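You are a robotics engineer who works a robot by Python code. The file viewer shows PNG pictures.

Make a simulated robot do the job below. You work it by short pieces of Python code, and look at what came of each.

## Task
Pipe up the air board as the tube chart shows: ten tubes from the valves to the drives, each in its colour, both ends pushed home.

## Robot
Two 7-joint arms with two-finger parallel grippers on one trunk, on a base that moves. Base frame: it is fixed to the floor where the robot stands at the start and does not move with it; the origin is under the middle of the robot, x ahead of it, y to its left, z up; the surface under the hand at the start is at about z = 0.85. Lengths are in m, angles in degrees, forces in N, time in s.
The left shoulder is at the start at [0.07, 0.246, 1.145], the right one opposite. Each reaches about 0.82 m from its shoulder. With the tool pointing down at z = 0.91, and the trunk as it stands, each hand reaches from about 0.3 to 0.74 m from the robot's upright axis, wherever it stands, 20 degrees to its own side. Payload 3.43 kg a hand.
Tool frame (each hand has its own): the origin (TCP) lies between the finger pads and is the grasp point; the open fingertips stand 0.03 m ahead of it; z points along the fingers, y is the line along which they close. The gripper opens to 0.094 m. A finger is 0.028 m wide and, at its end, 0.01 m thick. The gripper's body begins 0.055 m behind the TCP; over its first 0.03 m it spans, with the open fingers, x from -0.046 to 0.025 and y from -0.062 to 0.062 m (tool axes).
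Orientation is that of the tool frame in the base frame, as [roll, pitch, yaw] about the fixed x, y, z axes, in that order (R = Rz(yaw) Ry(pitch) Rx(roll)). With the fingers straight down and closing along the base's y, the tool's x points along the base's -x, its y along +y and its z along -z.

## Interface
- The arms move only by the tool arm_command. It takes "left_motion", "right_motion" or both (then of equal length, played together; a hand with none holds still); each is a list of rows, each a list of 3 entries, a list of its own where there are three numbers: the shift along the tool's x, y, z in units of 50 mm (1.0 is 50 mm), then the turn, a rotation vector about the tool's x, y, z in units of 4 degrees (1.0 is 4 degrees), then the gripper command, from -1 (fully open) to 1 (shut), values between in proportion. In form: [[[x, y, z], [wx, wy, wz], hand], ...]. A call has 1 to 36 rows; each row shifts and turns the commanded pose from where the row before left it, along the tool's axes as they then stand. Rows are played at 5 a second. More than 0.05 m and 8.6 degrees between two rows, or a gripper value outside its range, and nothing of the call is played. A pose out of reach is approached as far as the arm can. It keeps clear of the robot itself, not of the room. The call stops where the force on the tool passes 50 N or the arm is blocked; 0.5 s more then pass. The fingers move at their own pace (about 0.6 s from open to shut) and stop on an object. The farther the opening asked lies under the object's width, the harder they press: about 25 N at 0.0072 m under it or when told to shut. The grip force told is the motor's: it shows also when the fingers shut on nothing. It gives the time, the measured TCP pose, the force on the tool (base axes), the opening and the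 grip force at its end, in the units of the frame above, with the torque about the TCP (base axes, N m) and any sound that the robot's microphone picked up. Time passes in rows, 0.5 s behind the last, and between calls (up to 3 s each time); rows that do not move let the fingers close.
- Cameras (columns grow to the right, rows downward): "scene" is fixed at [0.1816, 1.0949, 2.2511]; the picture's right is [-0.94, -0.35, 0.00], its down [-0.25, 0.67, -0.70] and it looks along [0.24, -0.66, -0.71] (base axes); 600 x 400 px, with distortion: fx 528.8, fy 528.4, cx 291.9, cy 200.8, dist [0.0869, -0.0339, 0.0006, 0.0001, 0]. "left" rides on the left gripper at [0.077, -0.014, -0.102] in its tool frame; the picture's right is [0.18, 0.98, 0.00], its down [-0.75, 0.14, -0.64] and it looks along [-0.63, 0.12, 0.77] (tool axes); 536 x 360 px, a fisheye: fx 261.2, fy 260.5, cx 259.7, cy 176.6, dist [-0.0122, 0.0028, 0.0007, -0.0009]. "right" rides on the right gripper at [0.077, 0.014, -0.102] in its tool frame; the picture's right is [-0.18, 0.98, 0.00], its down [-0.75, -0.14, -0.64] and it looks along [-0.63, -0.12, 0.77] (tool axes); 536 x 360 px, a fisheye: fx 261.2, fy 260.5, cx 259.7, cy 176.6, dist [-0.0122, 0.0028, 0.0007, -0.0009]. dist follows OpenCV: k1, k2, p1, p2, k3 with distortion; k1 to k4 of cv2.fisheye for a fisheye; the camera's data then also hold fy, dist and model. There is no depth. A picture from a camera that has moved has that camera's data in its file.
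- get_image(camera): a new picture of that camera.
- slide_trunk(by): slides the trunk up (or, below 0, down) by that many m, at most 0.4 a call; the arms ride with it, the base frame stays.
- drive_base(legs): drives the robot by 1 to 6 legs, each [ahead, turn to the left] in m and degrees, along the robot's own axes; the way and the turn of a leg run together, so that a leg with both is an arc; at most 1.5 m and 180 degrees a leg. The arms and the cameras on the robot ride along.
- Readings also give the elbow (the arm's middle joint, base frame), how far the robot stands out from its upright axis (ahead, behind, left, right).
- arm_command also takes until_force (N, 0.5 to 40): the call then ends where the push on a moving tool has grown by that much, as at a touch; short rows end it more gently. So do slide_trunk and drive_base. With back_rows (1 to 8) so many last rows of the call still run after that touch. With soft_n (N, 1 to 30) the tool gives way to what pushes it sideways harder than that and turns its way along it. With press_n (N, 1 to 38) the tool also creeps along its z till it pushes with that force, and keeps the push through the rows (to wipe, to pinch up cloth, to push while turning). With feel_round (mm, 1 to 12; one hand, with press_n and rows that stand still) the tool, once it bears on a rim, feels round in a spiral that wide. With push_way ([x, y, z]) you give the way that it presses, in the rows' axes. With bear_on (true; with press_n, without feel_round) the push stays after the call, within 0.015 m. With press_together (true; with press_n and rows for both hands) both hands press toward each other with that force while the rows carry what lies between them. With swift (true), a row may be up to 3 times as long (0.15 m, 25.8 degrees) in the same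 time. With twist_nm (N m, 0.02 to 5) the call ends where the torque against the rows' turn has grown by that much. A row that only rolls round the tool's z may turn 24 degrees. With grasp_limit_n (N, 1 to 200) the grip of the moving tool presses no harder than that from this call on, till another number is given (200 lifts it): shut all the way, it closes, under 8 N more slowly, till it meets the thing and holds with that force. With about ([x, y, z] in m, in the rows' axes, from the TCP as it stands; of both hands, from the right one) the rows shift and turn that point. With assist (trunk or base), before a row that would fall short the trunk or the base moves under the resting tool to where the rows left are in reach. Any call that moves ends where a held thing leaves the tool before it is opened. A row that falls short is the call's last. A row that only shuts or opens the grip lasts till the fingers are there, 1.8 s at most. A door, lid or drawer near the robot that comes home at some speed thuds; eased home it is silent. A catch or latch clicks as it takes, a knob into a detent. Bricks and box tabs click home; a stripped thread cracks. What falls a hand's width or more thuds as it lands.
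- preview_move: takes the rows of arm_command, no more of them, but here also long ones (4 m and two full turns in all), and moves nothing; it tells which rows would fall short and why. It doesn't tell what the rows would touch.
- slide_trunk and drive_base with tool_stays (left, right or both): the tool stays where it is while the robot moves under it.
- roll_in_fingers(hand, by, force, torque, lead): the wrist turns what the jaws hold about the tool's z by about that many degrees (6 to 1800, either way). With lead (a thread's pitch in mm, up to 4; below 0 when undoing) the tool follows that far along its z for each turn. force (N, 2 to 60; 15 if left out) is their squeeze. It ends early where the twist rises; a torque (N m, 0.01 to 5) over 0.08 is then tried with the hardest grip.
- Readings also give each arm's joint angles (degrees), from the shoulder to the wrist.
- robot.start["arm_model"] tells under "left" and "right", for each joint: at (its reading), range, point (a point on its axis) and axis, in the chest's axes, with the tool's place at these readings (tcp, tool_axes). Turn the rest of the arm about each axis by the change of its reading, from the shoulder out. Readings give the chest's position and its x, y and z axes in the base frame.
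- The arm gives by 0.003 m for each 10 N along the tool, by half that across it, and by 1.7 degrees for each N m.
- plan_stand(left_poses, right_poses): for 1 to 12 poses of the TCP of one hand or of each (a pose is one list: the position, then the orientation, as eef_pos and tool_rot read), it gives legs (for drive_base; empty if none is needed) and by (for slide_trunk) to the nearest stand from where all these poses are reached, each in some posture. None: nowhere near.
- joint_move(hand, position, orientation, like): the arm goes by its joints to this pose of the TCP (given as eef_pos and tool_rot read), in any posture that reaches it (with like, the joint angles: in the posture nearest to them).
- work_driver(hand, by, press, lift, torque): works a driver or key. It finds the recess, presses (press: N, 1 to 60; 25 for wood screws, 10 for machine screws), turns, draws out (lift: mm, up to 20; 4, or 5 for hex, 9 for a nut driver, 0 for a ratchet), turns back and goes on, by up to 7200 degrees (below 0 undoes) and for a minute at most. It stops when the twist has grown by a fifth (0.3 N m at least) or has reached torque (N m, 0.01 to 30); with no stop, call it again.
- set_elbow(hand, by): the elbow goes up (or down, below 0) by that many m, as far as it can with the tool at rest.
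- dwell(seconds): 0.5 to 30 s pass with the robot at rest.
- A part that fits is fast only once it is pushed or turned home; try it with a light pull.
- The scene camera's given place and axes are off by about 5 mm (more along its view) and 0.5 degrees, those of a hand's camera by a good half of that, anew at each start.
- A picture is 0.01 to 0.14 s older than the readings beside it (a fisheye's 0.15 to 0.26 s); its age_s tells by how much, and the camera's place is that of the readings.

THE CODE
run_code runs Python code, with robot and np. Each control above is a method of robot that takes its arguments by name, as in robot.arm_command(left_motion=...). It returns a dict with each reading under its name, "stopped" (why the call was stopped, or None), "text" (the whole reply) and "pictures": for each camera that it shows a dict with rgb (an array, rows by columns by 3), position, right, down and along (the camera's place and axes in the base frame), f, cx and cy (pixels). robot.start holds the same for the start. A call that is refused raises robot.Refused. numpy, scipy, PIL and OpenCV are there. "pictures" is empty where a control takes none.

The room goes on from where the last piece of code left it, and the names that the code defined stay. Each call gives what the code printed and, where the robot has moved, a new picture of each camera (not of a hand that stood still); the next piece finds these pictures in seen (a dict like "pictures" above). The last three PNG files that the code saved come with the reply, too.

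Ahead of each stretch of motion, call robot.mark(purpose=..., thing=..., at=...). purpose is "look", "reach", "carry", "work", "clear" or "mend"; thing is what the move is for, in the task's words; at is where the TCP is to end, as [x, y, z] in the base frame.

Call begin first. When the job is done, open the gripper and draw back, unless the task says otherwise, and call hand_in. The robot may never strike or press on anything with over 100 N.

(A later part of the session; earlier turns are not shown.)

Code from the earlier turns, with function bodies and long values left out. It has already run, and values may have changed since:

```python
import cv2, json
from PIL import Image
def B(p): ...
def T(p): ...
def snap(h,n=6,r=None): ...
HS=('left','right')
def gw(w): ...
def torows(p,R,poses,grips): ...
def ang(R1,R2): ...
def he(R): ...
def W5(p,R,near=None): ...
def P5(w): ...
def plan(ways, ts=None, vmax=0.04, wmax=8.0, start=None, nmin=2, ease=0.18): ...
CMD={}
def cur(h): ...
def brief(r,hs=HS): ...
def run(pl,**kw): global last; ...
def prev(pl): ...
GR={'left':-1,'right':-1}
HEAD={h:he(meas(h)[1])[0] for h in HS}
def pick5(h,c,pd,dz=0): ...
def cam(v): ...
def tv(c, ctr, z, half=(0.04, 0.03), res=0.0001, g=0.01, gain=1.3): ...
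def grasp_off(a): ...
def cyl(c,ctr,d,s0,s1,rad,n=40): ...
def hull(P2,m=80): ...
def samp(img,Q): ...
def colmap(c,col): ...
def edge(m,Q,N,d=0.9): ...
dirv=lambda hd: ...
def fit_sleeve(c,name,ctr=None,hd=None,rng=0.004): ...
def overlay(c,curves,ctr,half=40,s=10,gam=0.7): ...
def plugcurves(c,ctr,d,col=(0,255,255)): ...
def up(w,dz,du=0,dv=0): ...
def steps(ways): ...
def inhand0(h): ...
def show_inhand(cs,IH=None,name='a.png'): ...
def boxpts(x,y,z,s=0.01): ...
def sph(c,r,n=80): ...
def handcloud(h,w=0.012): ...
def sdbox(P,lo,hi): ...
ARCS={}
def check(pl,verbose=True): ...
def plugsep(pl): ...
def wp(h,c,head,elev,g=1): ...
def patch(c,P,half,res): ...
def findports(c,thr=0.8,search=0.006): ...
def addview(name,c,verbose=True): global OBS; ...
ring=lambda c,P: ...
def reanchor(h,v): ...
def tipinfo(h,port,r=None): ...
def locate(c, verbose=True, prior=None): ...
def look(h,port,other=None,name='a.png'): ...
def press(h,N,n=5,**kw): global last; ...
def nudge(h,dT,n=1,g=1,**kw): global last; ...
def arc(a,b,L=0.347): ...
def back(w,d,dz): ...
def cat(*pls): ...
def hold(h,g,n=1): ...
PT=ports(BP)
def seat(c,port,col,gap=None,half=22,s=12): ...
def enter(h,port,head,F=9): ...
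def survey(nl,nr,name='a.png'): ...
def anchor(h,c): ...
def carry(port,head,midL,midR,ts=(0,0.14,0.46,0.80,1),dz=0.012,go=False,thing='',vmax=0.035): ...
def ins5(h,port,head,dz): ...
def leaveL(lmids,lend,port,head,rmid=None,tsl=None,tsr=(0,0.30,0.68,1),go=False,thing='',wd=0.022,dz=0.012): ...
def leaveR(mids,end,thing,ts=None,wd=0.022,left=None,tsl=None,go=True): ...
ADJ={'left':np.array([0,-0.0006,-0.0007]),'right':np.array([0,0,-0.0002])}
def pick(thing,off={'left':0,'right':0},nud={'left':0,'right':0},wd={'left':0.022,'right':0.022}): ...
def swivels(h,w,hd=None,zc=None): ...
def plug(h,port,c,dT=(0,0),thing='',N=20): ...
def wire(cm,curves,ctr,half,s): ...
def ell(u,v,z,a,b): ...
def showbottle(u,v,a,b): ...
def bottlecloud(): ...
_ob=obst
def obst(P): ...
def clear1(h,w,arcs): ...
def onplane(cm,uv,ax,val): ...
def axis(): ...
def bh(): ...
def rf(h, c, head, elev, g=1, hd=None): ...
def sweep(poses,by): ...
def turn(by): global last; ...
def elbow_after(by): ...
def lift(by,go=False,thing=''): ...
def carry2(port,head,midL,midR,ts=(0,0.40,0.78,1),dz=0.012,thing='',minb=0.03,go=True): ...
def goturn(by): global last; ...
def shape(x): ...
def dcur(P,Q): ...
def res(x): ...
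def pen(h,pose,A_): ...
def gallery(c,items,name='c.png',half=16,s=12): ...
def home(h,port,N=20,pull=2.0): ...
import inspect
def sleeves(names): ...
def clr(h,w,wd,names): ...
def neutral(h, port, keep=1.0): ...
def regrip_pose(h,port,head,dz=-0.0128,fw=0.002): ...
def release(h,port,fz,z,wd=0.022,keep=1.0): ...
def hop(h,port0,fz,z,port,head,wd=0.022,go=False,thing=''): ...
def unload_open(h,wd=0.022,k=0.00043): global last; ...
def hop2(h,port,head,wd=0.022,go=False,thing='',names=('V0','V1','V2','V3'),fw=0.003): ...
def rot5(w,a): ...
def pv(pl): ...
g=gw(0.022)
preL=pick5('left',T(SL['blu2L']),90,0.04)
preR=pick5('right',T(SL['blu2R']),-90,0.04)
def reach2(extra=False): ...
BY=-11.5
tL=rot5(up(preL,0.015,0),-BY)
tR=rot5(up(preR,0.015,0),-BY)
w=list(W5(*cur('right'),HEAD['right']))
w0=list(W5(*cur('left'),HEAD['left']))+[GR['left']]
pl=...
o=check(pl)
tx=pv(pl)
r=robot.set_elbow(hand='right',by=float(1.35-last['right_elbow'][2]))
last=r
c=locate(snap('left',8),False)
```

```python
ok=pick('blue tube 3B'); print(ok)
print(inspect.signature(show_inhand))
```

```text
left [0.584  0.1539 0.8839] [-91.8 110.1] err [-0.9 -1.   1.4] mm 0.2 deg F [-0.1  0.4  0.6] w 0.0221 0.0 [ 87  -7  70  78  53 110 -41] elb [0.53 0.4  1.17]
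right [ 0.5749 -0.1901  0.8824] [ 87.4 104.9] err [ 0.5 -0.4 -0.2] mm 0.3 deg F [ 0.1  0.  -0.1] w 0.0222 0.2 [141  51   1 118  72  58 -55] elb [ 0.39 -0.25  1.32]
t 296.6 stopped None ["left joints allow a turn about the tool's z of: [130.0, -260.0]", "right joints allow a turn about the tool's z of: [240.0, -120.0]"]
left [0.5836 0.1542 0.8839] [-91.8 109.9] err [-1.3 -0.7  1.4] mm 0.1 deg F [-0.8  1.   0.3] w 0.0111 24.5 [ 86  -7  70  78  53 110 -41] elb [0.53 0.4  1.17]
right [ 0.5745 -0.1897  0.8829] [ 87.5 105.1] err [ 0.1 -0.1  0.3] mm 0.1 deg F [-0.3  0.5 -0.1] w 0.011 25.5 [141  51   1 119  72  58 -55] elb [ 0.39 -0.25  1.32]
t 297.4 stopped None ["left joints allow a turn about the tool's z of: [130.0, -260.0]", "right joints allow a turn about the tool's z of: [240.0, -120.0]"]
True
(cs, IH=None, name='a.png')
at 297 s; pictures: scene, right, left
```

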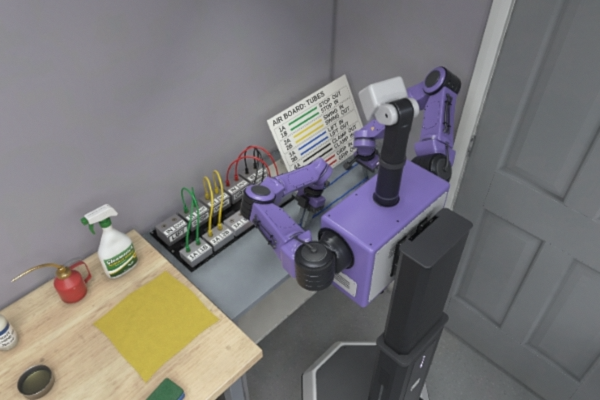

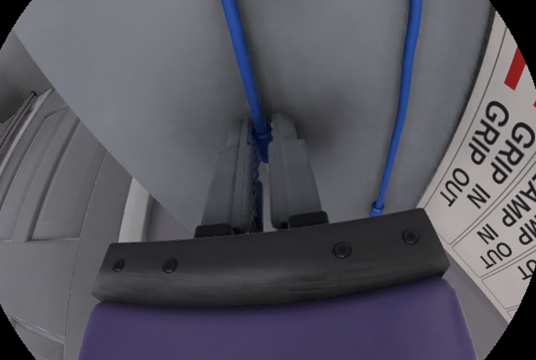

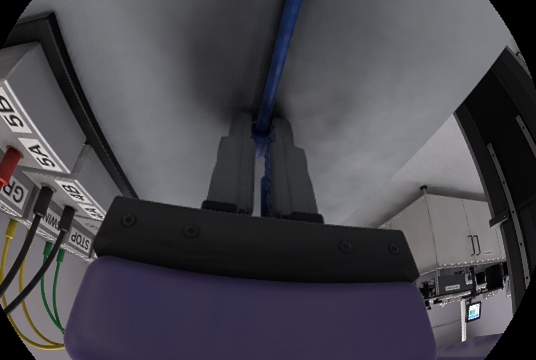

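```python
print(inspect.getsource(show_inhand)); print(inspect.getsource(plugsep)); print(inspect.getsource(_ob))
show_inhand({h:locate(snap(h,4),False) for h in HS})
for k,A_ in ARCS.items(): print(k,A_[:50:7].round(3).tolist())
for hd in (-25,-30,-35,-40,-45,-50):
    w=ins5('left','D1',hd,-0.016); print(hd,clear1('left',w,{k:ARCS[k] for k in ('1A','1B')}),[pen('left',P5(w),ARCS[k]) for k in ('1A','1B')])
```

```text
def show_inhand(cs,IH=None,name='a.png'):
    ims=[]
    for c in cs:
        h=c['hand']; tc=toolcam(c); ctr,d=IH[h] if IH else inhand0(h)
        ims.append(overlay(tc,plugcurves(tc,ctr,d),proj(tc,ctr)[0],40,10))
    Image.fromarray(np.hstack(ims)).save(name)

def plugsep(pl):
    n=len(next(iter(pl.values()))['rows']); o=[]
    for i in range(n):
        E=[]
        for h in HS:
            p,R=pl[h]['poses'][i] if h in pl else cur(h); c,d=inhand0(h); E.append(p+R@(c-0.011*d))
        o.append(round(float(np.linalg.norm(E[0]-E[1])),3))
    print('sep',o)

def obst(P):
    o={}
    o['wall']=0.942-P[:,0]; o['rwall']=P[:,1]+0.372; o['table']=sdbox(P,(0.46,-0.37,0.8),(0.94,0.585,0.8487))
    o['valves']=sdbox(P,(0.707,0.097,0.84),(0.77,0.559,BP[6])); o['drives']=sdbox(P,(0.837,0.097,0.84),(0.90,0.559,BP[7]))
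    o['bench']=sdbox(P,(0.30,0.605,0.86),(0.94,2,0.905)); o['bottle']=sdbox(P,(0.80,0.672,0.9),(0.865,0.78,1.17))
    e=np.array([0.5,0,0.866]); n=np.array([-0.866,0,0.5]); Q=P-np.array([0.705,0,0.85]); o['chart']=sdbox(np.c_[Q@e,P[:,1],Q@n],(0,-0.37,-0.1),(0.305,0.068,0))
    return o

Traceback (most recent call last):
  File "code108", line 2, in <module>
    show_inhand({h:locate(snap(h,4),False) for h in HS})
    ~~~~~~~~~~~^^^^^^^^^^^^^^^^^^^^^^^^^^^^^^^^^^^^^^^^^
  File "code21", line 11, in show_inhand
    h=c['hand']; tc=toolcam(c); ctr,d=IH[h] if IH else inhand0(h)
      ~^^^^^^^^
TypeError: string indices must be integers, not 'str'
at 297 s; pictures: none, as the robot has not moved
```

```python
show_inhand([locate(snap(h,4),False) for h in HS])
for k in ('1A','1B','2A','2B'): print(k,ARCS[k][:50:7].round(3).tolist())
for hd in (-25,-30,-35,-40,-45,-50):
    w=ins5('left','D1',hd,-0.016); print(hd,clear1('left',w,{k:ARCS[k] for k in ('1A','1B')}),[pen('left',P5(w),ARCS[k]) for k in ('1A','1B')])
sc=robot.get_image(camera='scene')['pictures']['scene']
Image.fromarray(cv2.resize(sc['rgb'][130:290,130:330],None,fx=6,fy=6,interpolation=cv2.INTER_CUBIC)).save('b.png')
```

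```text
1A [[0.882, 0.401, 0.932], [0.874, 0.407, 0.992], [0.854, 0.419, 1.031], [0.825, 0.436, 1.046], [0.796, 0.458, 1.04], [0.771, 0.488, 1.015], [0.756, 0.52, 0.973], [0.752, 0.538, 0.912]]
1B [[0.882, 0.443, 0.932], [0.875, 0.446, 1.001], [0.856, 0.454, 1.045], [0.831, 0.464, 1.065], [0.803, 0.475, 1.061], [0.777, 0.485, 1.033], [0.759, 0.493, 0.984], [0.751, 0.496, 0.912]]
2A [[0.882, 0.349, 0.932], [0.874, 0.354, 0.997], [0.856, 0.368, 1.038], [0.83, 0.386, 1.056], [0.803, 0.406, 1.051], [0.777, 0.425, 1.026], [0.759, 0.438, 0.979], [0.751, 0.444, 0.912]]
2B [[0.882, 0.307, 0.932], [0.874, 0.312, 0.997], [0.856, 0.326, 1.038], [0.83, 0.344, 1.056], [0.803, 0.364, 1.051], [0.777, 0.383, 1.026], [0.759, 0.396, 0.979], [0.751, 0.401, 0.912]]
-25 {'1A': -0.001, '1B': 0.001, 'bottle': 0.077, 'bench': 0.031} [(-13, [8, 34, -105]), (-8, [16, 55, -96])]
-30 {'1A': 0.002, '1B': 0.0, 'bottle': 0.066, 'bench': 0.028} [(-16, [9, 44, -102]), (1, [26, 64, -93])]
-35 {'1A': -0.001, '1B': 0.008, 'bottle': 0.054, 'bench': 0.025} [(-14, [-14, 47, -99]), (10, [20, 73, -86])]
-40 {'1A': -0.002, '1B': 0.017, 'bottle': 0.043, 'bench': 0.021} [(-7, [-20, 56, -94]), (18, [22, 81, -80])]
-45 {'1A': 0.002, '1B': 0.024, 'bottle': 0.034, 'bench': 0.017} [(2, [-27, 65, -88]), (26, [25, 89, -73])]
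-50 {'1A': 0.01, '1B': 0.031, 'bottle': 0.017, 'bench': 0.015} [(12, [-25, 75, -83]), (31, [22, 34, 62])]
at 297 s; pictures: a.png, b.png
```

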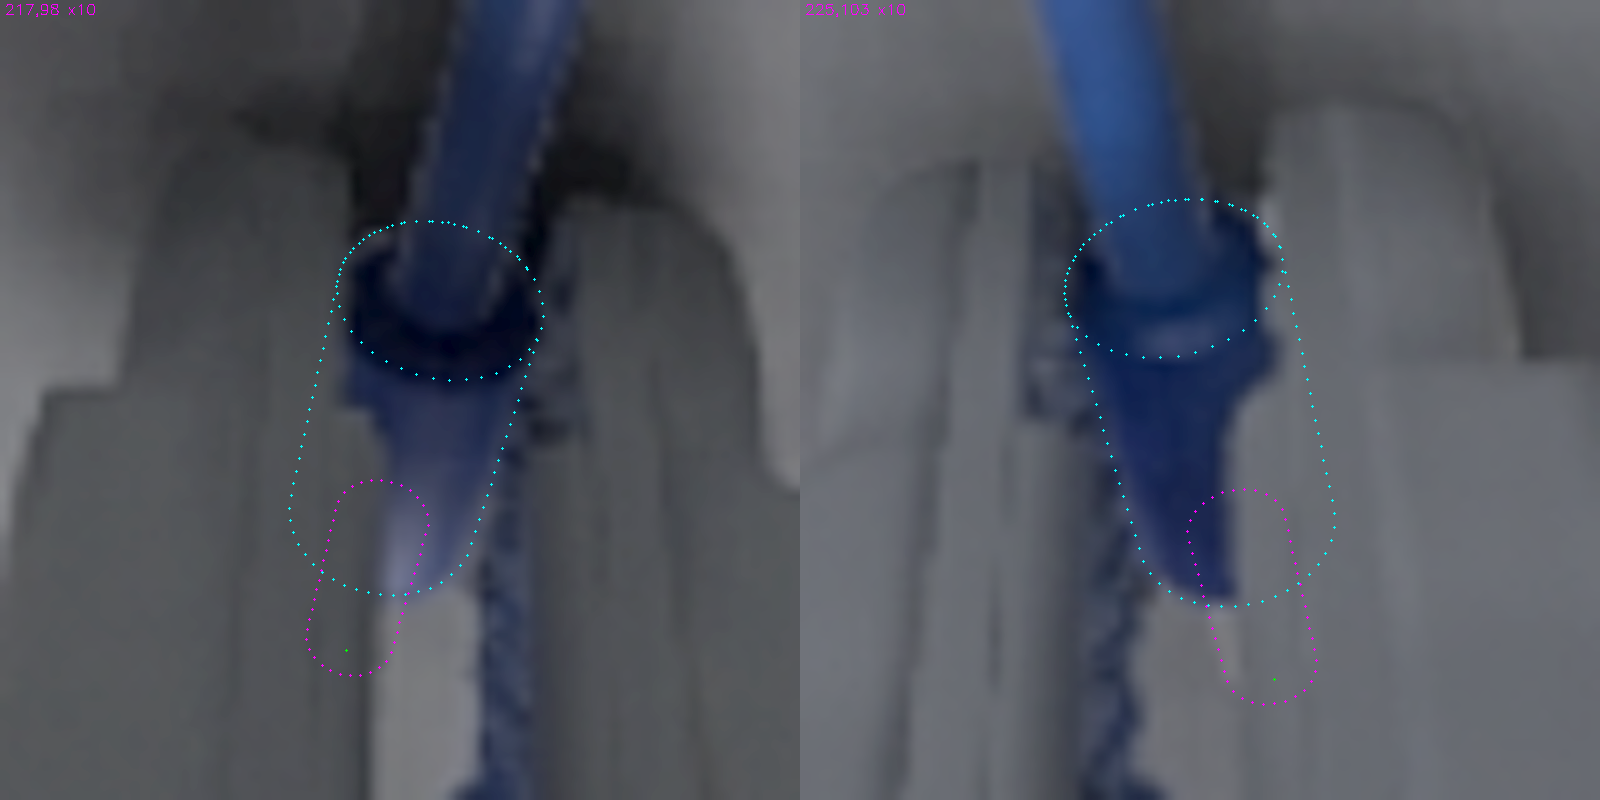

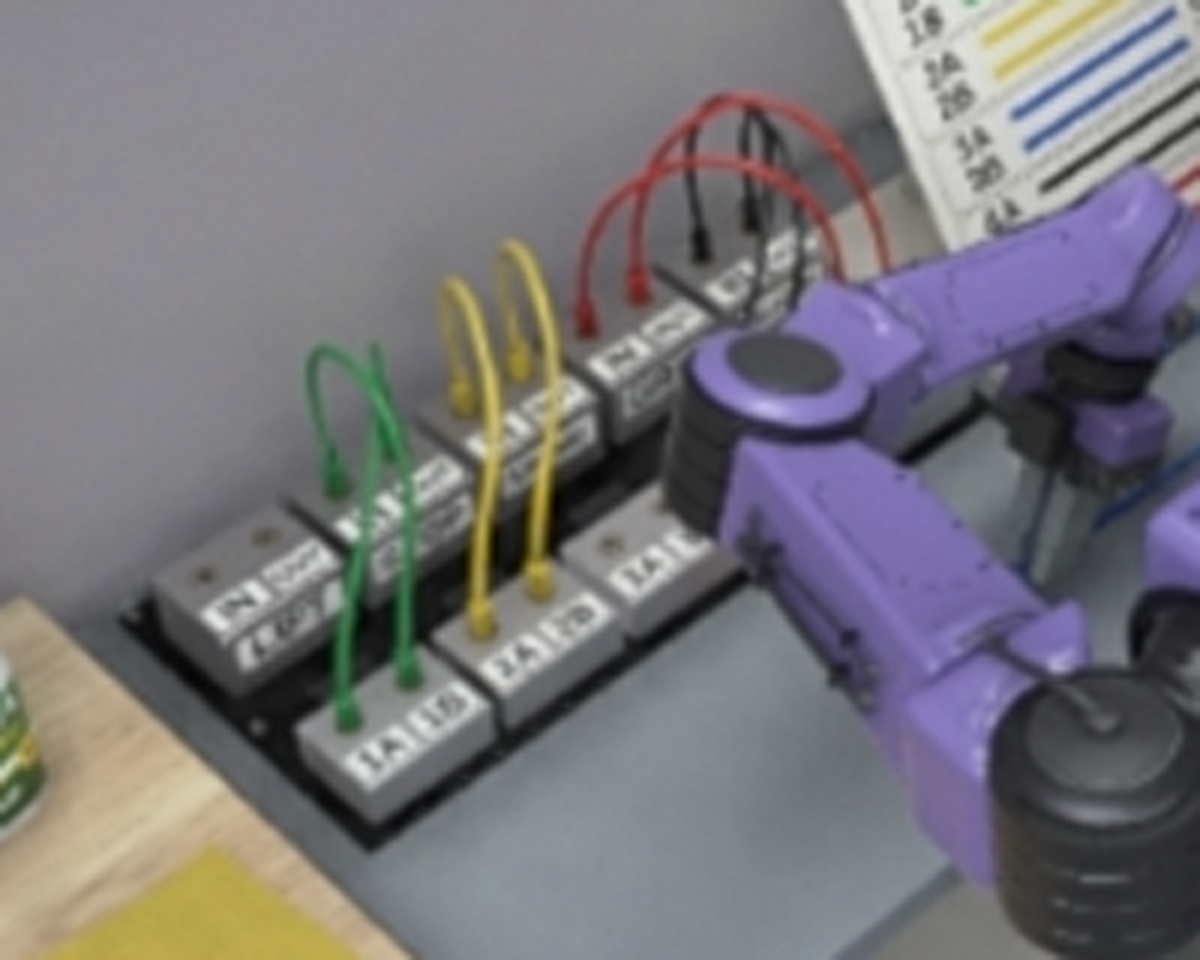

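```python
def tube(pL,pR,L=0.347):
    E=[];D=[]
    for h,(p,R) in (('left',pL),('right',pR)):
        c_,d_=inhand0(h); E.append(T(p+R@(c_-0.011*d_))); D.append(T(-R@d_))
    t=np.linspace(0,1,60)[:,None]
    def cv(k): return (1-t)**3*E[0]+3*(1-t)**2*t*(E[0]+k*D[0])+3*(1-t)*t**2*(E[1]+k*D[1])+t**3*E[1]
    k=min(np.linspace(0.02,0.3,80),key=lambda k:abs(np.linalg.norm(np.diff(cv(k),axis=0),axis=1).sum()-L)); return cv(k)
def overarcs(pl,keys=None):
    n=len(next(iter(pl.values()))['rows']); out=[]
    for i in range(n):
        C=tube(*[pl[h]['poses'][i] if h in pl else cur(h) for h in HS]); o={}
        for k,A_ in ARCS.items():
            if keys and k not in keys: continue
            d=np.linalg.norm(C[:,None,:2]-A_[None,:50,:2],axis=2); a,b=np.unravel_index(d.argmin(),d.shape)
            if d.min()<0.008: o[k]=round(float(C[a,2]-A_[b,2]),3)
        if o: out.append((i+1,o))
    for x in out: print(x)
def carry3(port,head,midL,midR,ts,dz=0.012):
    cl=cur('left'); cr=cur('right'); l0=T(cl[0]+cl[1]@inhand0('left')[0]); r0=T(cr[0]+cr[1]@inhand0('right')[0])
    hov=ins5('left',port,head,dz)
    pl=plan({'left':[wp('left',*m) for m in midL]+[hov+[1]],'right':[wp('right',*m) for m in midR]},ts=ts,vmax=0.035,wmax=7.5)
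    o=check(pl); plugsep(pl); overarcs(pl); tx=pv(pl); print(tx,'bottle',o['l-body-bottle'],'pen',[min(pen('left',q,ARCS[k])[0] for k in ('1A','1B')) for q in pl['left']['poses']][-10:]); return pl,o,tx,hov
cl=cur('left'); cr=cur('right'); l0=T(cl[0]+cl[1]@inhand0('left')[0]); r0=T(cr[0]+cr[1]@inhand0('right')[0])
midL=[(l0+[0,0.003,0.04],-91,105),((0.60,0.33,0.97),-80,85),((0.67,0.55,1.04),-62,52),((0.79,0.555,1.06),-50,32),((0.875,0.505,1.03),-45,23)]
midR=[(r0+[0,0.008,0.04],87,101),((0.60,0.0,0.97),82,83),((0.645,0.255,1.0),62,48),((0.685,0.33,1.03),35,25),((0.715,0.345,1.035),22,16),((0.722,0.342,1.03),18,15)]
pl,o,tx,hov=carry3('D1',-44,midL,midR,[0,0.08,0.28,0.54,0.70,0.85,1])
```

```text
27 rows {'l-body-bottle': (0.029, 22), 'l-fing-table': (0.013, 1), 'l-fing-drives': (0.029, 27), 'l-arc-1A': (0.005, 27), 'l-arc-1B': (0.015, 25), 'r-fing-table': (0.014, 1), 'hands': (0.081, 1)}
sep [0.346, 0.343, 0.337, 0.331, 0.326, 0.321, 0.315, 0.31, 0.307, 0.308, 0.309, 0.311, 0.312, 0.31, 0.302, 0.285, 0.268, 0.257, 0.25, 0.247, 0.247, 0.239, 0.23, 0.225, 0.227, 0.233, 0.236]
(19, {'1A': 0.178, '1B': 0.224})
(20, {'2A': 0.24, '1A': 0.135, '1B': 0.139})
(21, {'2A': 0.173, '1A': 0.124, '1B': 0.107})
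(22, {'2B': 0.231, '2A': 0.138, '1A': 0.113, '1B': 0.089})
(23, {'2B': 0.157, '2A': 0.119, '1A': 0.108, '1B': 0.08})
(24, {'2B': 0.136, '2A': 0.1, '1A': 0.092, '1B': 0.066})
(25, {'2B': 0.118, '2A': 0.08, '1A': 0.07, '1B': 0.043})
(26, {'2B': 0.101, '2A': 0.065, '1A': 0.052, '1B': 0.021})
(27, {'2B': 0.097, '2A': 0.059, '1A': 0.042, '1B': 0.012})
every row is in reach bottle (0.029, 22) pen [81, 71, 60, 51, 40, 32, 25, 14, 8, 5]
at 297 s; pictures: scene
```

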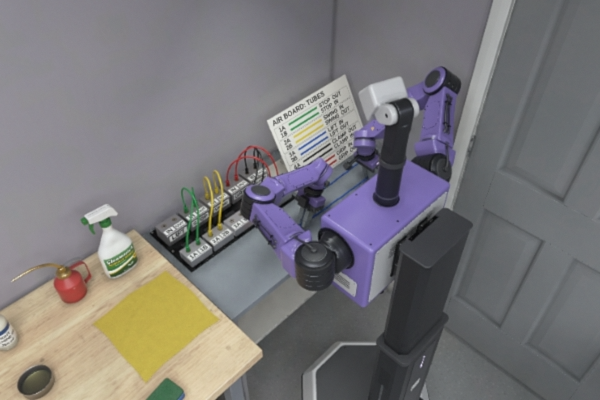

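```python
midL=[(l0+[0,0.003,0.04],-91,105),((0.60,0.33,0.97),-80,85),((0.67,0.54,1.04),-60,52),((0.79,0.542,1.06),-47,32),((0.875,0.502,1.03),-44,23)]
pl,o,tx,hov=carry3('D1',-44,midL,midR,[0,0.08,0.28,0.54,0.70,0.85,1])
p2={'left':dict(rows=torows(*pl['left']['poses'][-1],[P5(ins5('left','D1',-44,z)) for z in (-0.005,-0.028)],[1,1])),'right':dict(rows=[[[0,0,0],[0,0,0],1]]*2)}
t2=robot.preview_move(**{h+'_motion':pl[h]['rows']+p2[h]['rows'] for h in HS})['text']; print(t2)
if 'every row' in t2 and o['l-body-bottle'][0]>0.031:
    robot.mark(purpose='carry',thing='blue tube 3B',at=[float(x) for x in B(hov[:3])]); run(pl)
    c=look('left','D1','right')
```

```text
27 rows {'l-fing-table': (0.013, 1), 'l-fing-drives': (0.029, 27), 'l-arc-1A': (0.005, 27), 'l-arc-1B': (0.015, 25), 'r-fing-table': (0.013, 1), 'hands': (0.081, 1)}
sep [0.346, 0.343, 0.337, 0.332, 0.327, 0.321, 0.316, 0.311, 0.307, 0.306, 0.306, 0.307, 0.306, 0.303, 0.294, 0.275, 0.258, 0.246, 0.239, 0.236, 0.236, 0.231, 0.226, 0.224, 0.227, 0.233, 0.236]
(19, {'1A': 0.14, '1B': 0.224})
(20, {'2A': 0.247, '1A': 0.136, '1B': 0.134})
(21, {'2A': 0.173, '1A': 0.129, '1B': 0.106})
(22, {'2B': 0.207, '2A': 0.139, '1A': 0.118, '1B': 0.09})
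(23, {'2B': 0.159, '2A': 0.119, '1A': 0.108, '1B': 0.08})
(24, {'2B': 0.132, '2A': 0.103, '1A': 0.094, '1B': 0.068})
(25, {'2B': 0.118, '2A': 0.08, '1A': 0.07, '1B': 0.042})
(26, {'2B': 0.101, '2A': 0.065, '1A': 0.052, '1B': 0.021})
(27, {'2B': 0.097, '2A': 0.059, '1A': 0.042, '1B': 0.012})
every row is in reach bottle (0.035, 26) pen [73, 63, 50, 40, 31, 26, 22, 13, 8, 5]
every row is in reach
left [0.8635 0.5158 0.9626] [-44.1  21.3] err [0.7 1.9 0.7] mm 0.1 deg F [ 0.5 -0.6  0.5] w 0.011 24.7 [ 61  56 106  72 138  34 -87] elb [0.42 0.69 1.12]
right [0.6971 0.3343 1.042 ] [18.  14.9] err [0.8 0.7 1. ] mm 0.3 deg F [ 0.1 -0.6 -1.5] w 0.0109 25.1 [102   4  63 107 -12  89  89] elb [ 0.54 -0.02  1.25]
t 303.4 stopped None ["left joints allow a turn about the tool's z of: [90.0, -270.0]", "right joints allow a turn about the tool's z of: [150.0, -100.0]"]
left ports ['V4', 'V5'] shift [-0.6 -0.6  1.2] res 0.1
tip-port [-0.5  1.5 13.5] axis [-0.017  0.014 -1.   ]
right ports ['D0'] shift [-0.1 -0.1 -0.2] res 0.04
at 303 s; pictures: scene, right, left, a.png
```

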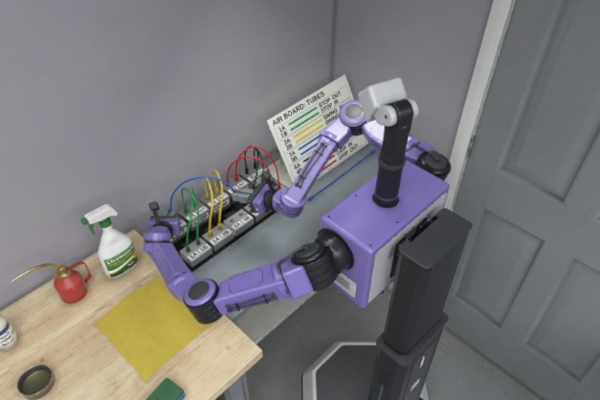

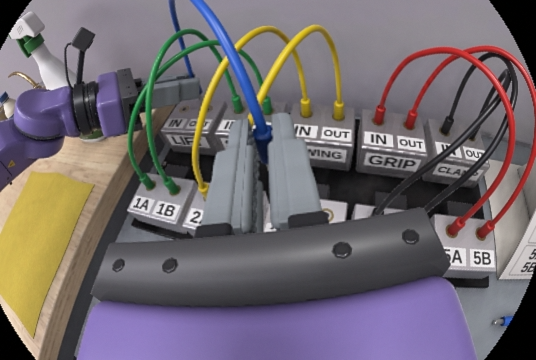

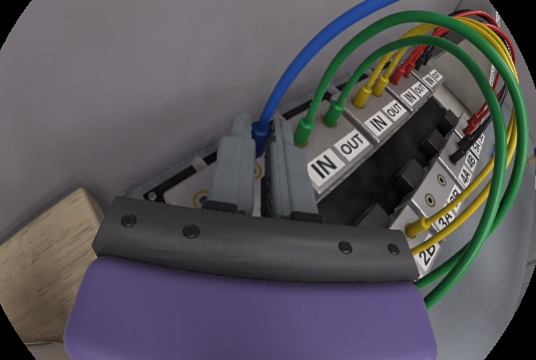

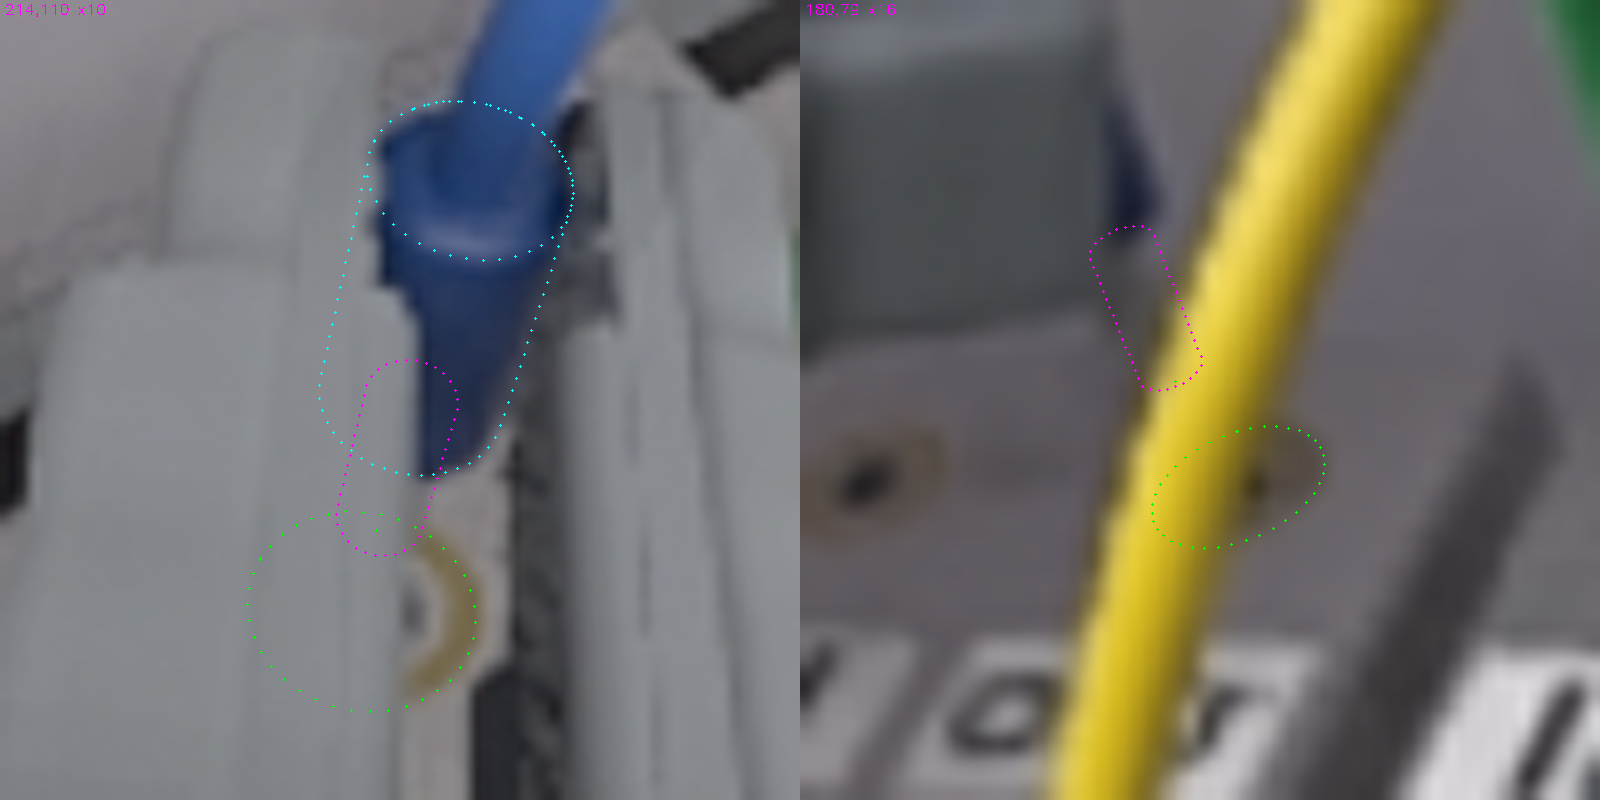

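```python
def home(h,port,N=20):
    r=press(h,N,7); snapd='snap' in r['text']; fz=r[h+'_force'][2]; ctr,d=inhand0(h)
    print('snap',snapd)
    if not snapd: return False
    r=nudge(h,(0,0,(fz-1)*0.00043),3); f2=r[h+'_force'][2]
    c=locate(snap(h,2),False); z2=T(c['P']+c['R']@(ctr+0.027*d)-PT[port])[2]
    print('rest force',f2,'depth',round(z2*1000,1))
    CMD[h]=P5(ins5(h,port,HEAD[h],z2-f2*0.0005))
    return z2<-0.0135
ok=plug('left','D1',c,(0,0),'blue tube 3B'); print(ok)
```

```text
left [0.8631 0.5127 0.9417] [-44.1  20.9] err [ 0.3 -1.2  0.8] mm 0.4 deg F [ 1.5 -1.3  4.1] w 0.011 25.0 [ 58  54 108  69 140  34 -91] elb [0.42 0.69 1.1 ]
t 305.1 stopped None ["left joints allow a turn about the tool's z of: [90.0, -270.0]"]
entered [ 0.2 -1.5 -7.1]
left [0.8634 0.5131 0.9348] [-44.1  20. ]  F [ 0.6  1.1 17. ] w 0.011 25.7 [ 55  53 110  68 141  34 -94] elb [0.41 0.68 1.1 ]
t 306.8 stopped None ["left joints allow a turn about the tool's z of: [90.0, -280.0]", 'heard: snap']
snap True
left [0.8636 0.5128 0.9351] [-43.9  20.6]  F [-0.6 -0.3  6.5] w 0.011 24.5 [ 56  54 109  69 140  34 -93] elb [0.42 0.68 1.1 ]
t 307.6 stopped None ["left joints allow a turn about the tool's z of: [90.0, -270.0]"]
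rest force 6.5 depth -15.6
True
at 308 s; pictures: scene, left
```

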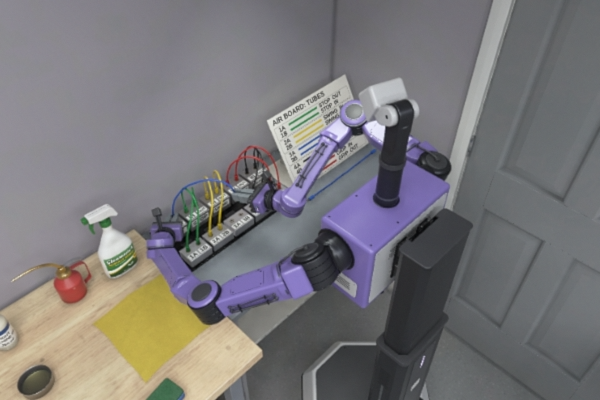

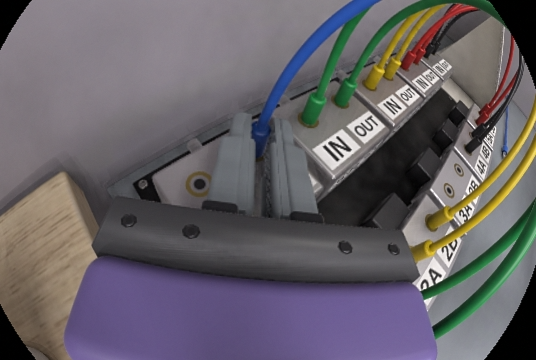

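```python
def leaveL2(lmids,lend,port,head,rmid,tsl,tsr,go=False,thing='',wd=0.022,dz=0.012,minb=0.03):
    fz=last['left_force'][2]; w=list(W5(*cur('left'),HEAD['left'])); g=gw(0.024); w1=up(w,max(0,fz-1.5)*0.0006,0)[:5]
    p1=steps({'left':[list(w1)+[1],list(w1)+[g]]}); g0=GR['left']; GR['left']=g
    hovR=ins5('right',port,head,dz); w0=list(W5(*cur('right'),HEAD['right']))+[1]
    lw=[back(w1,0.04,0.012)+[g]]+[list(m)+[g] for m in lmids]+[list(lend)+[gw(wd)]]
    pl=plan({'left':lw,'right':[w0]+[wp('right',*m) for m in rmid]+[hovR+[1]]},ts={'left':tsl,'right':tsr},vmax=0.035,wmax=8,start={'left':p1['left']['poses'][-1],'right':cur('right')})
    GR['left']=g0; pl=cat(p1,pl); o=check(pl); tx=pv(pl); print(tx,'bottle',o['l-body-bottle'])
    if go and o['hands'][0]>0.03 and 'every row' in tx and o['l-body-bottle'][0]>=minb:
        robot.mark(purpose='carry',thing=thing,at=[float(x) for x in B(hovR[:3])]); run(pl); return True
    return False
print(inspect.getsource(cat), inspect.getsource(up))
args=([[0.755,0.585,1.02,-45,30]],[0.60,0.61,1.05,-58,55],'V5',9,[((0.742,0.315,0.975),11,15)],[0,0.18,0.54,1],[0,0.15,0.62,1])
leaveL2(*args,thing='blue tube 3B')
```

```text
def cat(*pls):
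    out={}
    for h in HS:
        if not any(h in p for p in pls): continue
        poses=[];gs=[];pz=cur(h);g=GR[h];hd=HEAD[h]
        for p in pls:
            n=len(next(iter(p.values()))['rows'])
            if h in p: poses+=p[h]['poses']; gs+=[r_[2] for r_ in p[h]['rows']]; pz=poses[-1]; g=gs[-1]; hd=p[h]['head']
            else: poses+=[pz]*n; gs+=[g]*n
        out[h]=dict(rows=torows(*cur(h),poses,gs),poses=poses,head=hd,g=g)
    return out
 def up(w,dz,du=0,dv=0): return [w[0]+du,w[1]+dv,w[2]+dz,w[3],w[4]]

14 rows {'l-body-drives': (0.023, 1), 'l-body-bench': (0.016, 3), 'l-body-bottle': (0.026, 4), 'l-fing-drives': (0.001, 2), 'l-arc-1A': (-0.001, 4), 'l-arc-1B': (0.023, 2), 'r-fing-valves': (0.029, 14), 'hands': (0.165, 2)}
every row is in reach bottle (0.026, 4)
at 308 s; pictures: scene
```

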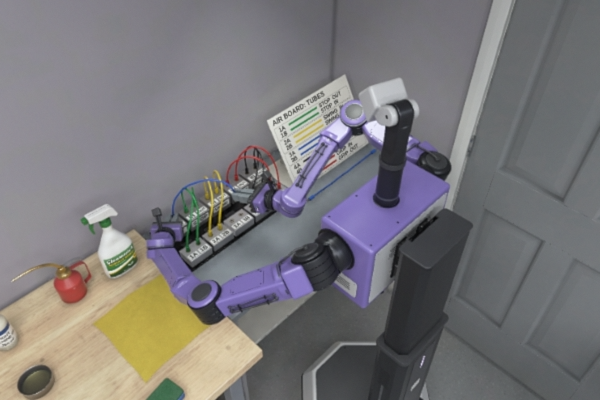

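```python
def leaveL2(lmids,lend,port,head,rmid,tsl,tsr,go=False,thing='',wd=0.022,dz=0.012,minb=0.03,bk=(0.018,0.014)):
    fz=last['left_force'][2]; w=list(W5(*cur('left'),HEAD['left'])); g=gw(0.024); w1=up(w,max(0,fz-1.5)*0.0006,0)[:5]
    p1=steps({'left':[list(w1)+[1],list(w1)+[g]]}); g0=GR['left']; GR['left']=g
    hovR=ins5('right',port,head,dz); w0=list(W5(*cur('right'),HEAD['right']))+[1]
    lw=[back(w1,*bk)+[g]]+[list(m)+[g] for m in lmids]+[list(lend)+[gw(wd)]]
    pl=plan({'left':lw,'right':[w0]+[wp('right',*m) for m in rmid]+[hovR+[1]]},ts={'left':tsl,'right':tsr},vmax=0.035,wmax=8,start={'left':p1['left']['poses'][-1],'right':cur('right')})
    GR['left']=g0; pl=cat(p1,pl); o=check(pl); tx=pv(pl); print(tx,'bottle',o['l-body-bottle'],'pen',[min(pen('left',q,ARCS[k])[0] for k in ('1A','1B')) for q in pl['left']['poses']])
    if go and o['hands'][0]>0.03 and 'every row' in tx and o['l-body-bottle'][0]>=minb:
        robot.mark(purpose='carry',thing=thing,at=[float(x) for x in B(hovR[:3])]); run(pl); return True
    return False
args=([[0.825,0.538,1.005,-44,24],[0.74,0.575,1.055,-48,36]],[0.60,0.60,1.05,-58,55],'V5',9,[((0.742,0.315,0.975),11,15)],[0,0.12,0.32,0.6,1],[0,0.15,0.62,1])
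if leaveL2(*args,thing='blue tube 3B',go=True): c=look('right','V5')
```

```text
14 rows {'l-body-drives': (0.023, 1), 'l-body-bench': (0.018, 1), 'l-body-bottle': (0.029, 4), 'l-fing-drives': (0.001, 2), 'l-arc-1A': (0.002, 1), 'l-arc-1B': (0.022, 4), 'r-fing-valves': (0.029, 14), 'hands': (0.165, 2)}
every row is in reach bottle (0.029, 4) pen [1, 1, 2, 1, 18, 36, 29, 38, 61, 82, 101, 122, 138, 147]
at 308 s; pictures: scene
```

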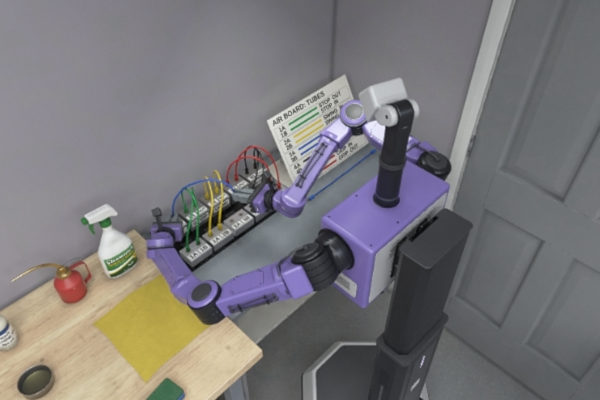

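```python
if leaveL2(*args,thing='blue tube 3B',go=True,minb=0.028): c=look('right','V5')
```

```text
14 rows {'l-body-drives': (0.023, 1), 'l-body-bench': (0.018, 1), 'l-body-bottle': (0.029, 4), 'l-fing-drives': (0.001, 2), 'l-arc-1A': (0.002, 1), 'l-arc-1B': (0.022, 4), 'r-fing-valves': (0.029, 14), 'hands': (0.165, 2)}
every row is in reach bottle (0.029, 4) pen [1, 1, 2, 1, 18, 36, 29, 38, 61, 82, 101, 122, 138, 147]
left [0.6013 0.5984 1.0495] [-57.7  55.1] err [ 1.3 -1.6 -0.5] mm 0.3 deg F [0.4 0.3 0.1] w 0.0223 0.1 [ 80 104 100 120  96  75 -68] elb [0.21 0.76 1.21]
right [0.7255 0.3035 0.9394] [ 9.1 15.2] err [ 0.7  0.6 -0.1] mm 0.1 deg F [ 0.1 -0.3  0.4] w 0.0109 25.1 [ 91   0  54  94 -19  93  96] elb [0.54 0.   1.19]
t 311.2 stopped None ["left joints allow a turn about the tool's z of: [100.0, -240.0]", "right joints allow a turn about the tool's z of: [130.0, -100.0]"]
right ports ['D0'] shift [-0.2  0.3  0.1] res 0.06
tip-port [ 1.   1.2 12.4] axis [-0.003 -0.001 -1.   ]
at 311 s; pictures: scene, right, left, a.png
```

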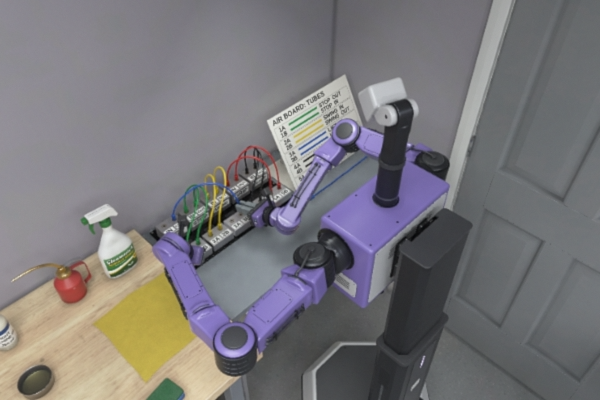

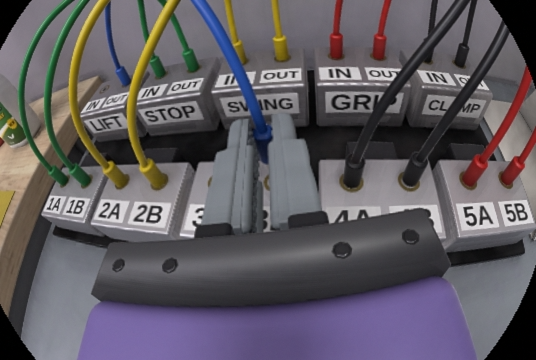

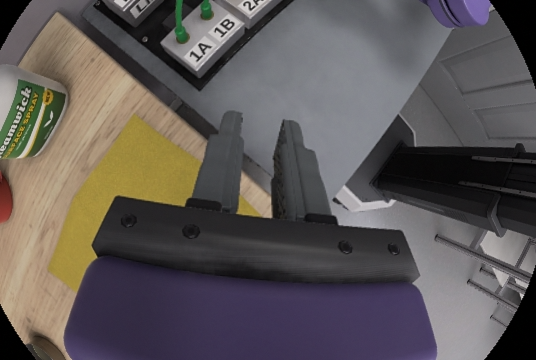

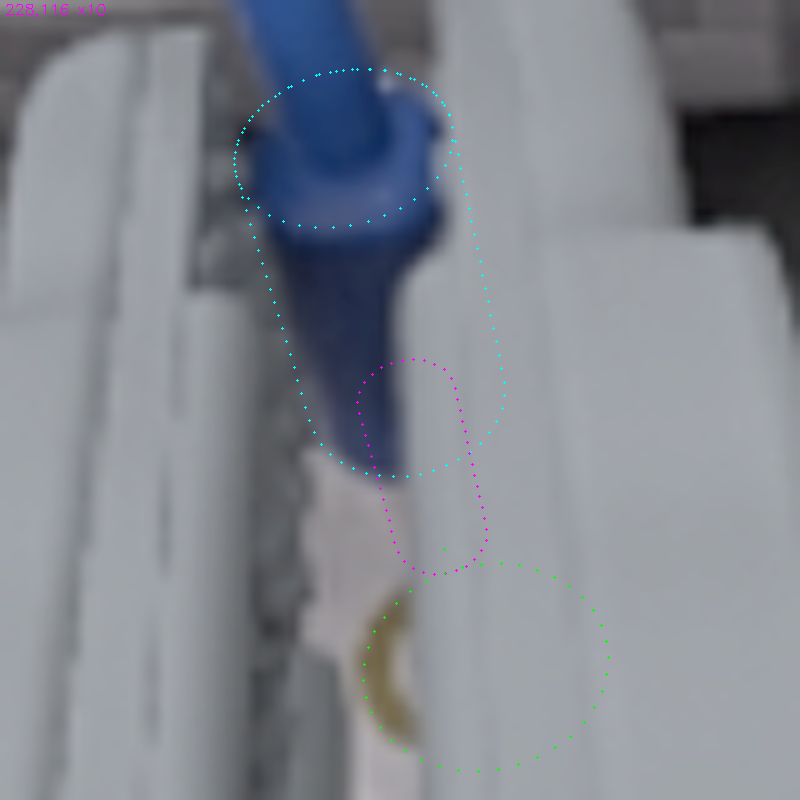

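```python
ok=plug('right','V5',c,(-0.5,-0.4),'blue tube 3B'); print(ok)
ARCS['3B']=arc('D1','V5')
def scenezoom(name='b.png',n=4):
    im=np.mean([robot.get_image(camera='scene')['pictures']['scene']['rgb'].astype(float) for _ in range(n)],axis=0).astype(np.uint8)
    Image.fromarray(cv2.resize(im[130:290,130:330],None,fx=6,fy=6,interpolation=cv2.INTER_CUBIC)).save(name)
scenezoom()
c=locate(snap('right',6)); gallery(c,(('V6','blk'),('V7','blk'),('D1','blu'),('D2','grn'),('D6','red'),('D7','red'),('D8','blk'),('D9','blk')),half=24,s=8)
```

```text
right [0.7254 0.3031 0.9211] [ 8.5 15.2] err [0.6 0.2 2.6] mm 0.6 deg F [-0.3  0.1  4.7] w 0.0109 25.5 [ 89  -2  53  92 -21  93  98] elb [0.54 0.01 1.18]
t 312.9 stopped None ["right joints allow a turn about the tool's z of: [130.0, -90.0]"]
entered [-1.2 -0.1 -5.8]
right [0.7236 0.3035 0.9139] [ 8.5 14.5]  F [-2.6 -2.6 14.4] w 0.0109 25.1 [ 88  -2  52  90 -22  93  98] elb [0.53 0.01 1.17]
t 314.8 stopped None ["right joints allow a turn about the tool's z of: [130.0, -90.0]", 'heard: snap']
snap True
right [0.7239 0.3036 0.9139] [ 8.8 15.5]  F [-1.8  1.2  1.1] w 0.0109 25.0 [ 88  -2  53  91 -21  93  98] elb [0.54 0.01 1.17]
t 316.0 stopped None ["right joints allow a turn about the tool's z of: [130.0, -90.0]"]
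rest force 1.1 depth -13.7
True
right ports ['D0', 'V4'] shift [-0.9 -1.   0.3] res 0.34
at 316 s; pictures: scene, right, b.png, c.png
```

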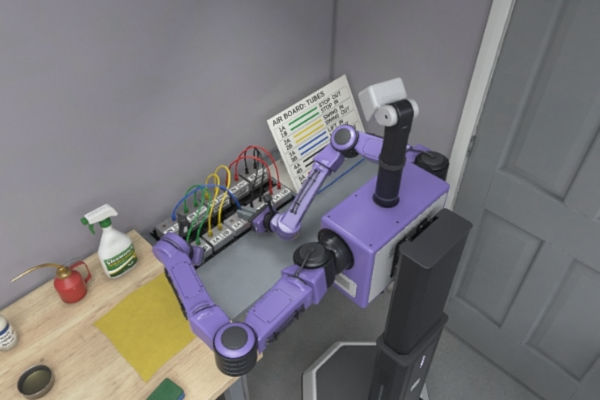

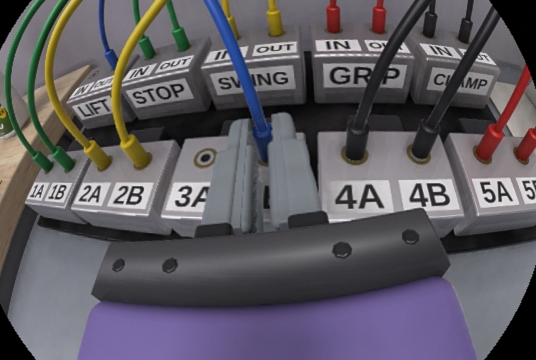

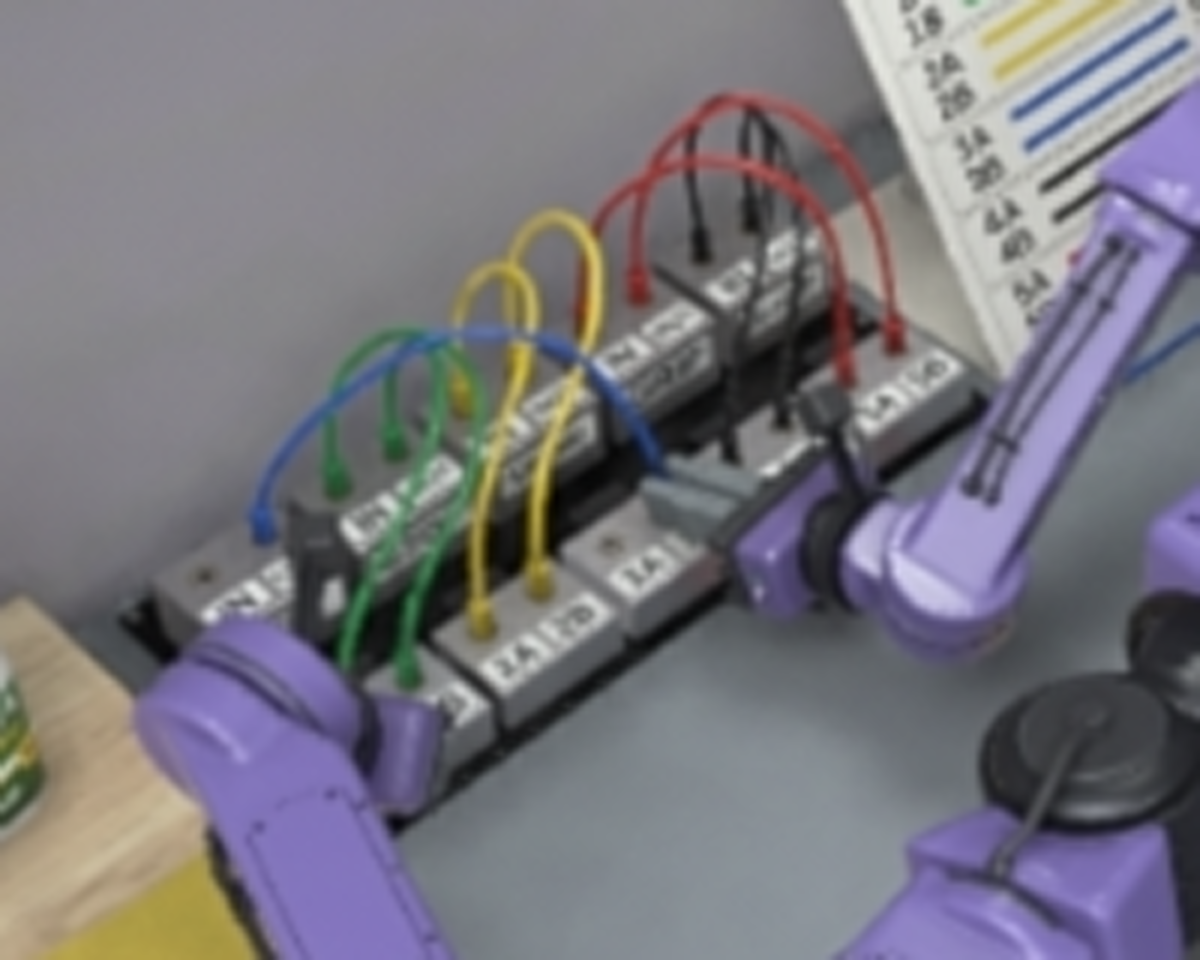

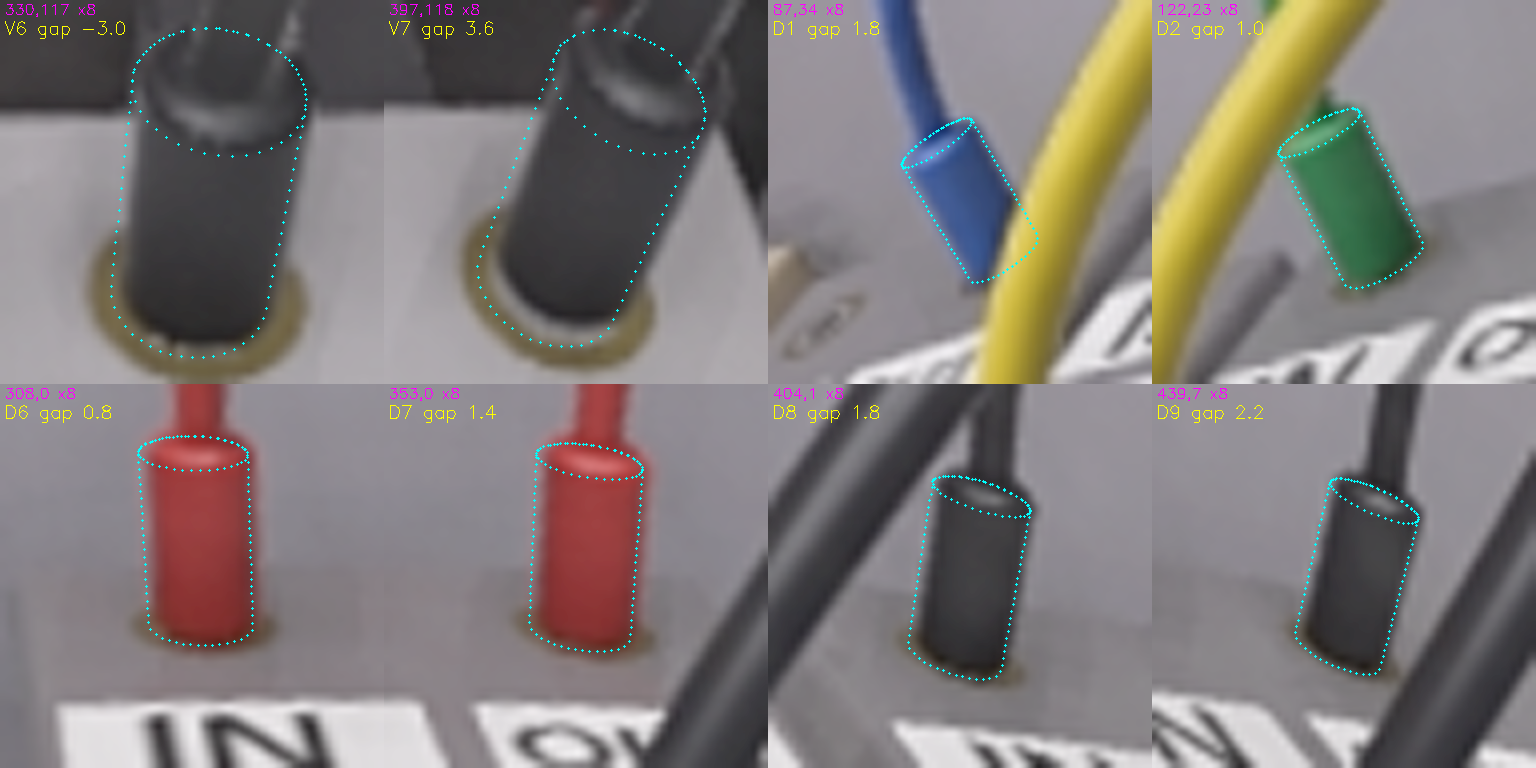

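```python
robot.mark(purpose='clear',thing='blue tube 3B',at=[float(x) for x in last['right_eef_pos']])
r=run(hold('right',gw(0.022),1))
c=look('right','V5'); anchor('right',c)
for hd in (-5,0,5,10): print('V7',hd,clr('right',regrip_pose('right','V7',hd),0.022,['V6','V8']))
print(ARCS.keys())
```

```text
right [0.7248 0.302  0.9124] [ 8.8 15.7] err [ 0.  -1.  -0.8] mm 0.4 deg F [-0.2  0.6 -0.6] w 0.022 0.1 [ 88  -2  53  91 -21  93  98] elb [0.54 0.01 1.17]
t 316.6 stopped None ["right joints allow a turn about the tool's z of: [130.0, -90.0]"]
right ports ['D0'] shift [-0.   0.1  0.3] res 0.05
tip-port [ -0.1  -1.  -14.4] axis [-0.01  -0.002 -1.   ]
V7 -5 {'V6': 0.0145, 'V8': 0.0244, '2B': 0.1339, '2A': 0.1639, '1A': 0.2033, '1B': 0.2214, 'table': 0.037, 'valves': 0.004}
V7 0 {'V6': 0.0147, 'V8': 0.0246, '2B': 0.1393, '2A': 0.1647, '1A': 0.2038, '1B': 0.2288, 'table': 0.037, 'valves': 0.004}
V7 5 {'V6': 0.0145, 'V8': 0.0238, '2B': 0.1407, '2A': 0.1657, '1A': 0.2045, '1B': 0.2366, 'table': 0.037, 'valves': 0.004}
V7 10 {'V6': 0.0142, 'V8': 0.0206, '2B': 0.1422, '2A': 0.1669, '1A': 0.2053, '1B': 0.2402, 'table': 0.037, 'valves': 0.004}
dict_keys(['4A', '4B', '5B', '5A', '2B', '2A', '1A', '1B', '3B'])
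at 317 s; pictures: scene, right, a.png
```

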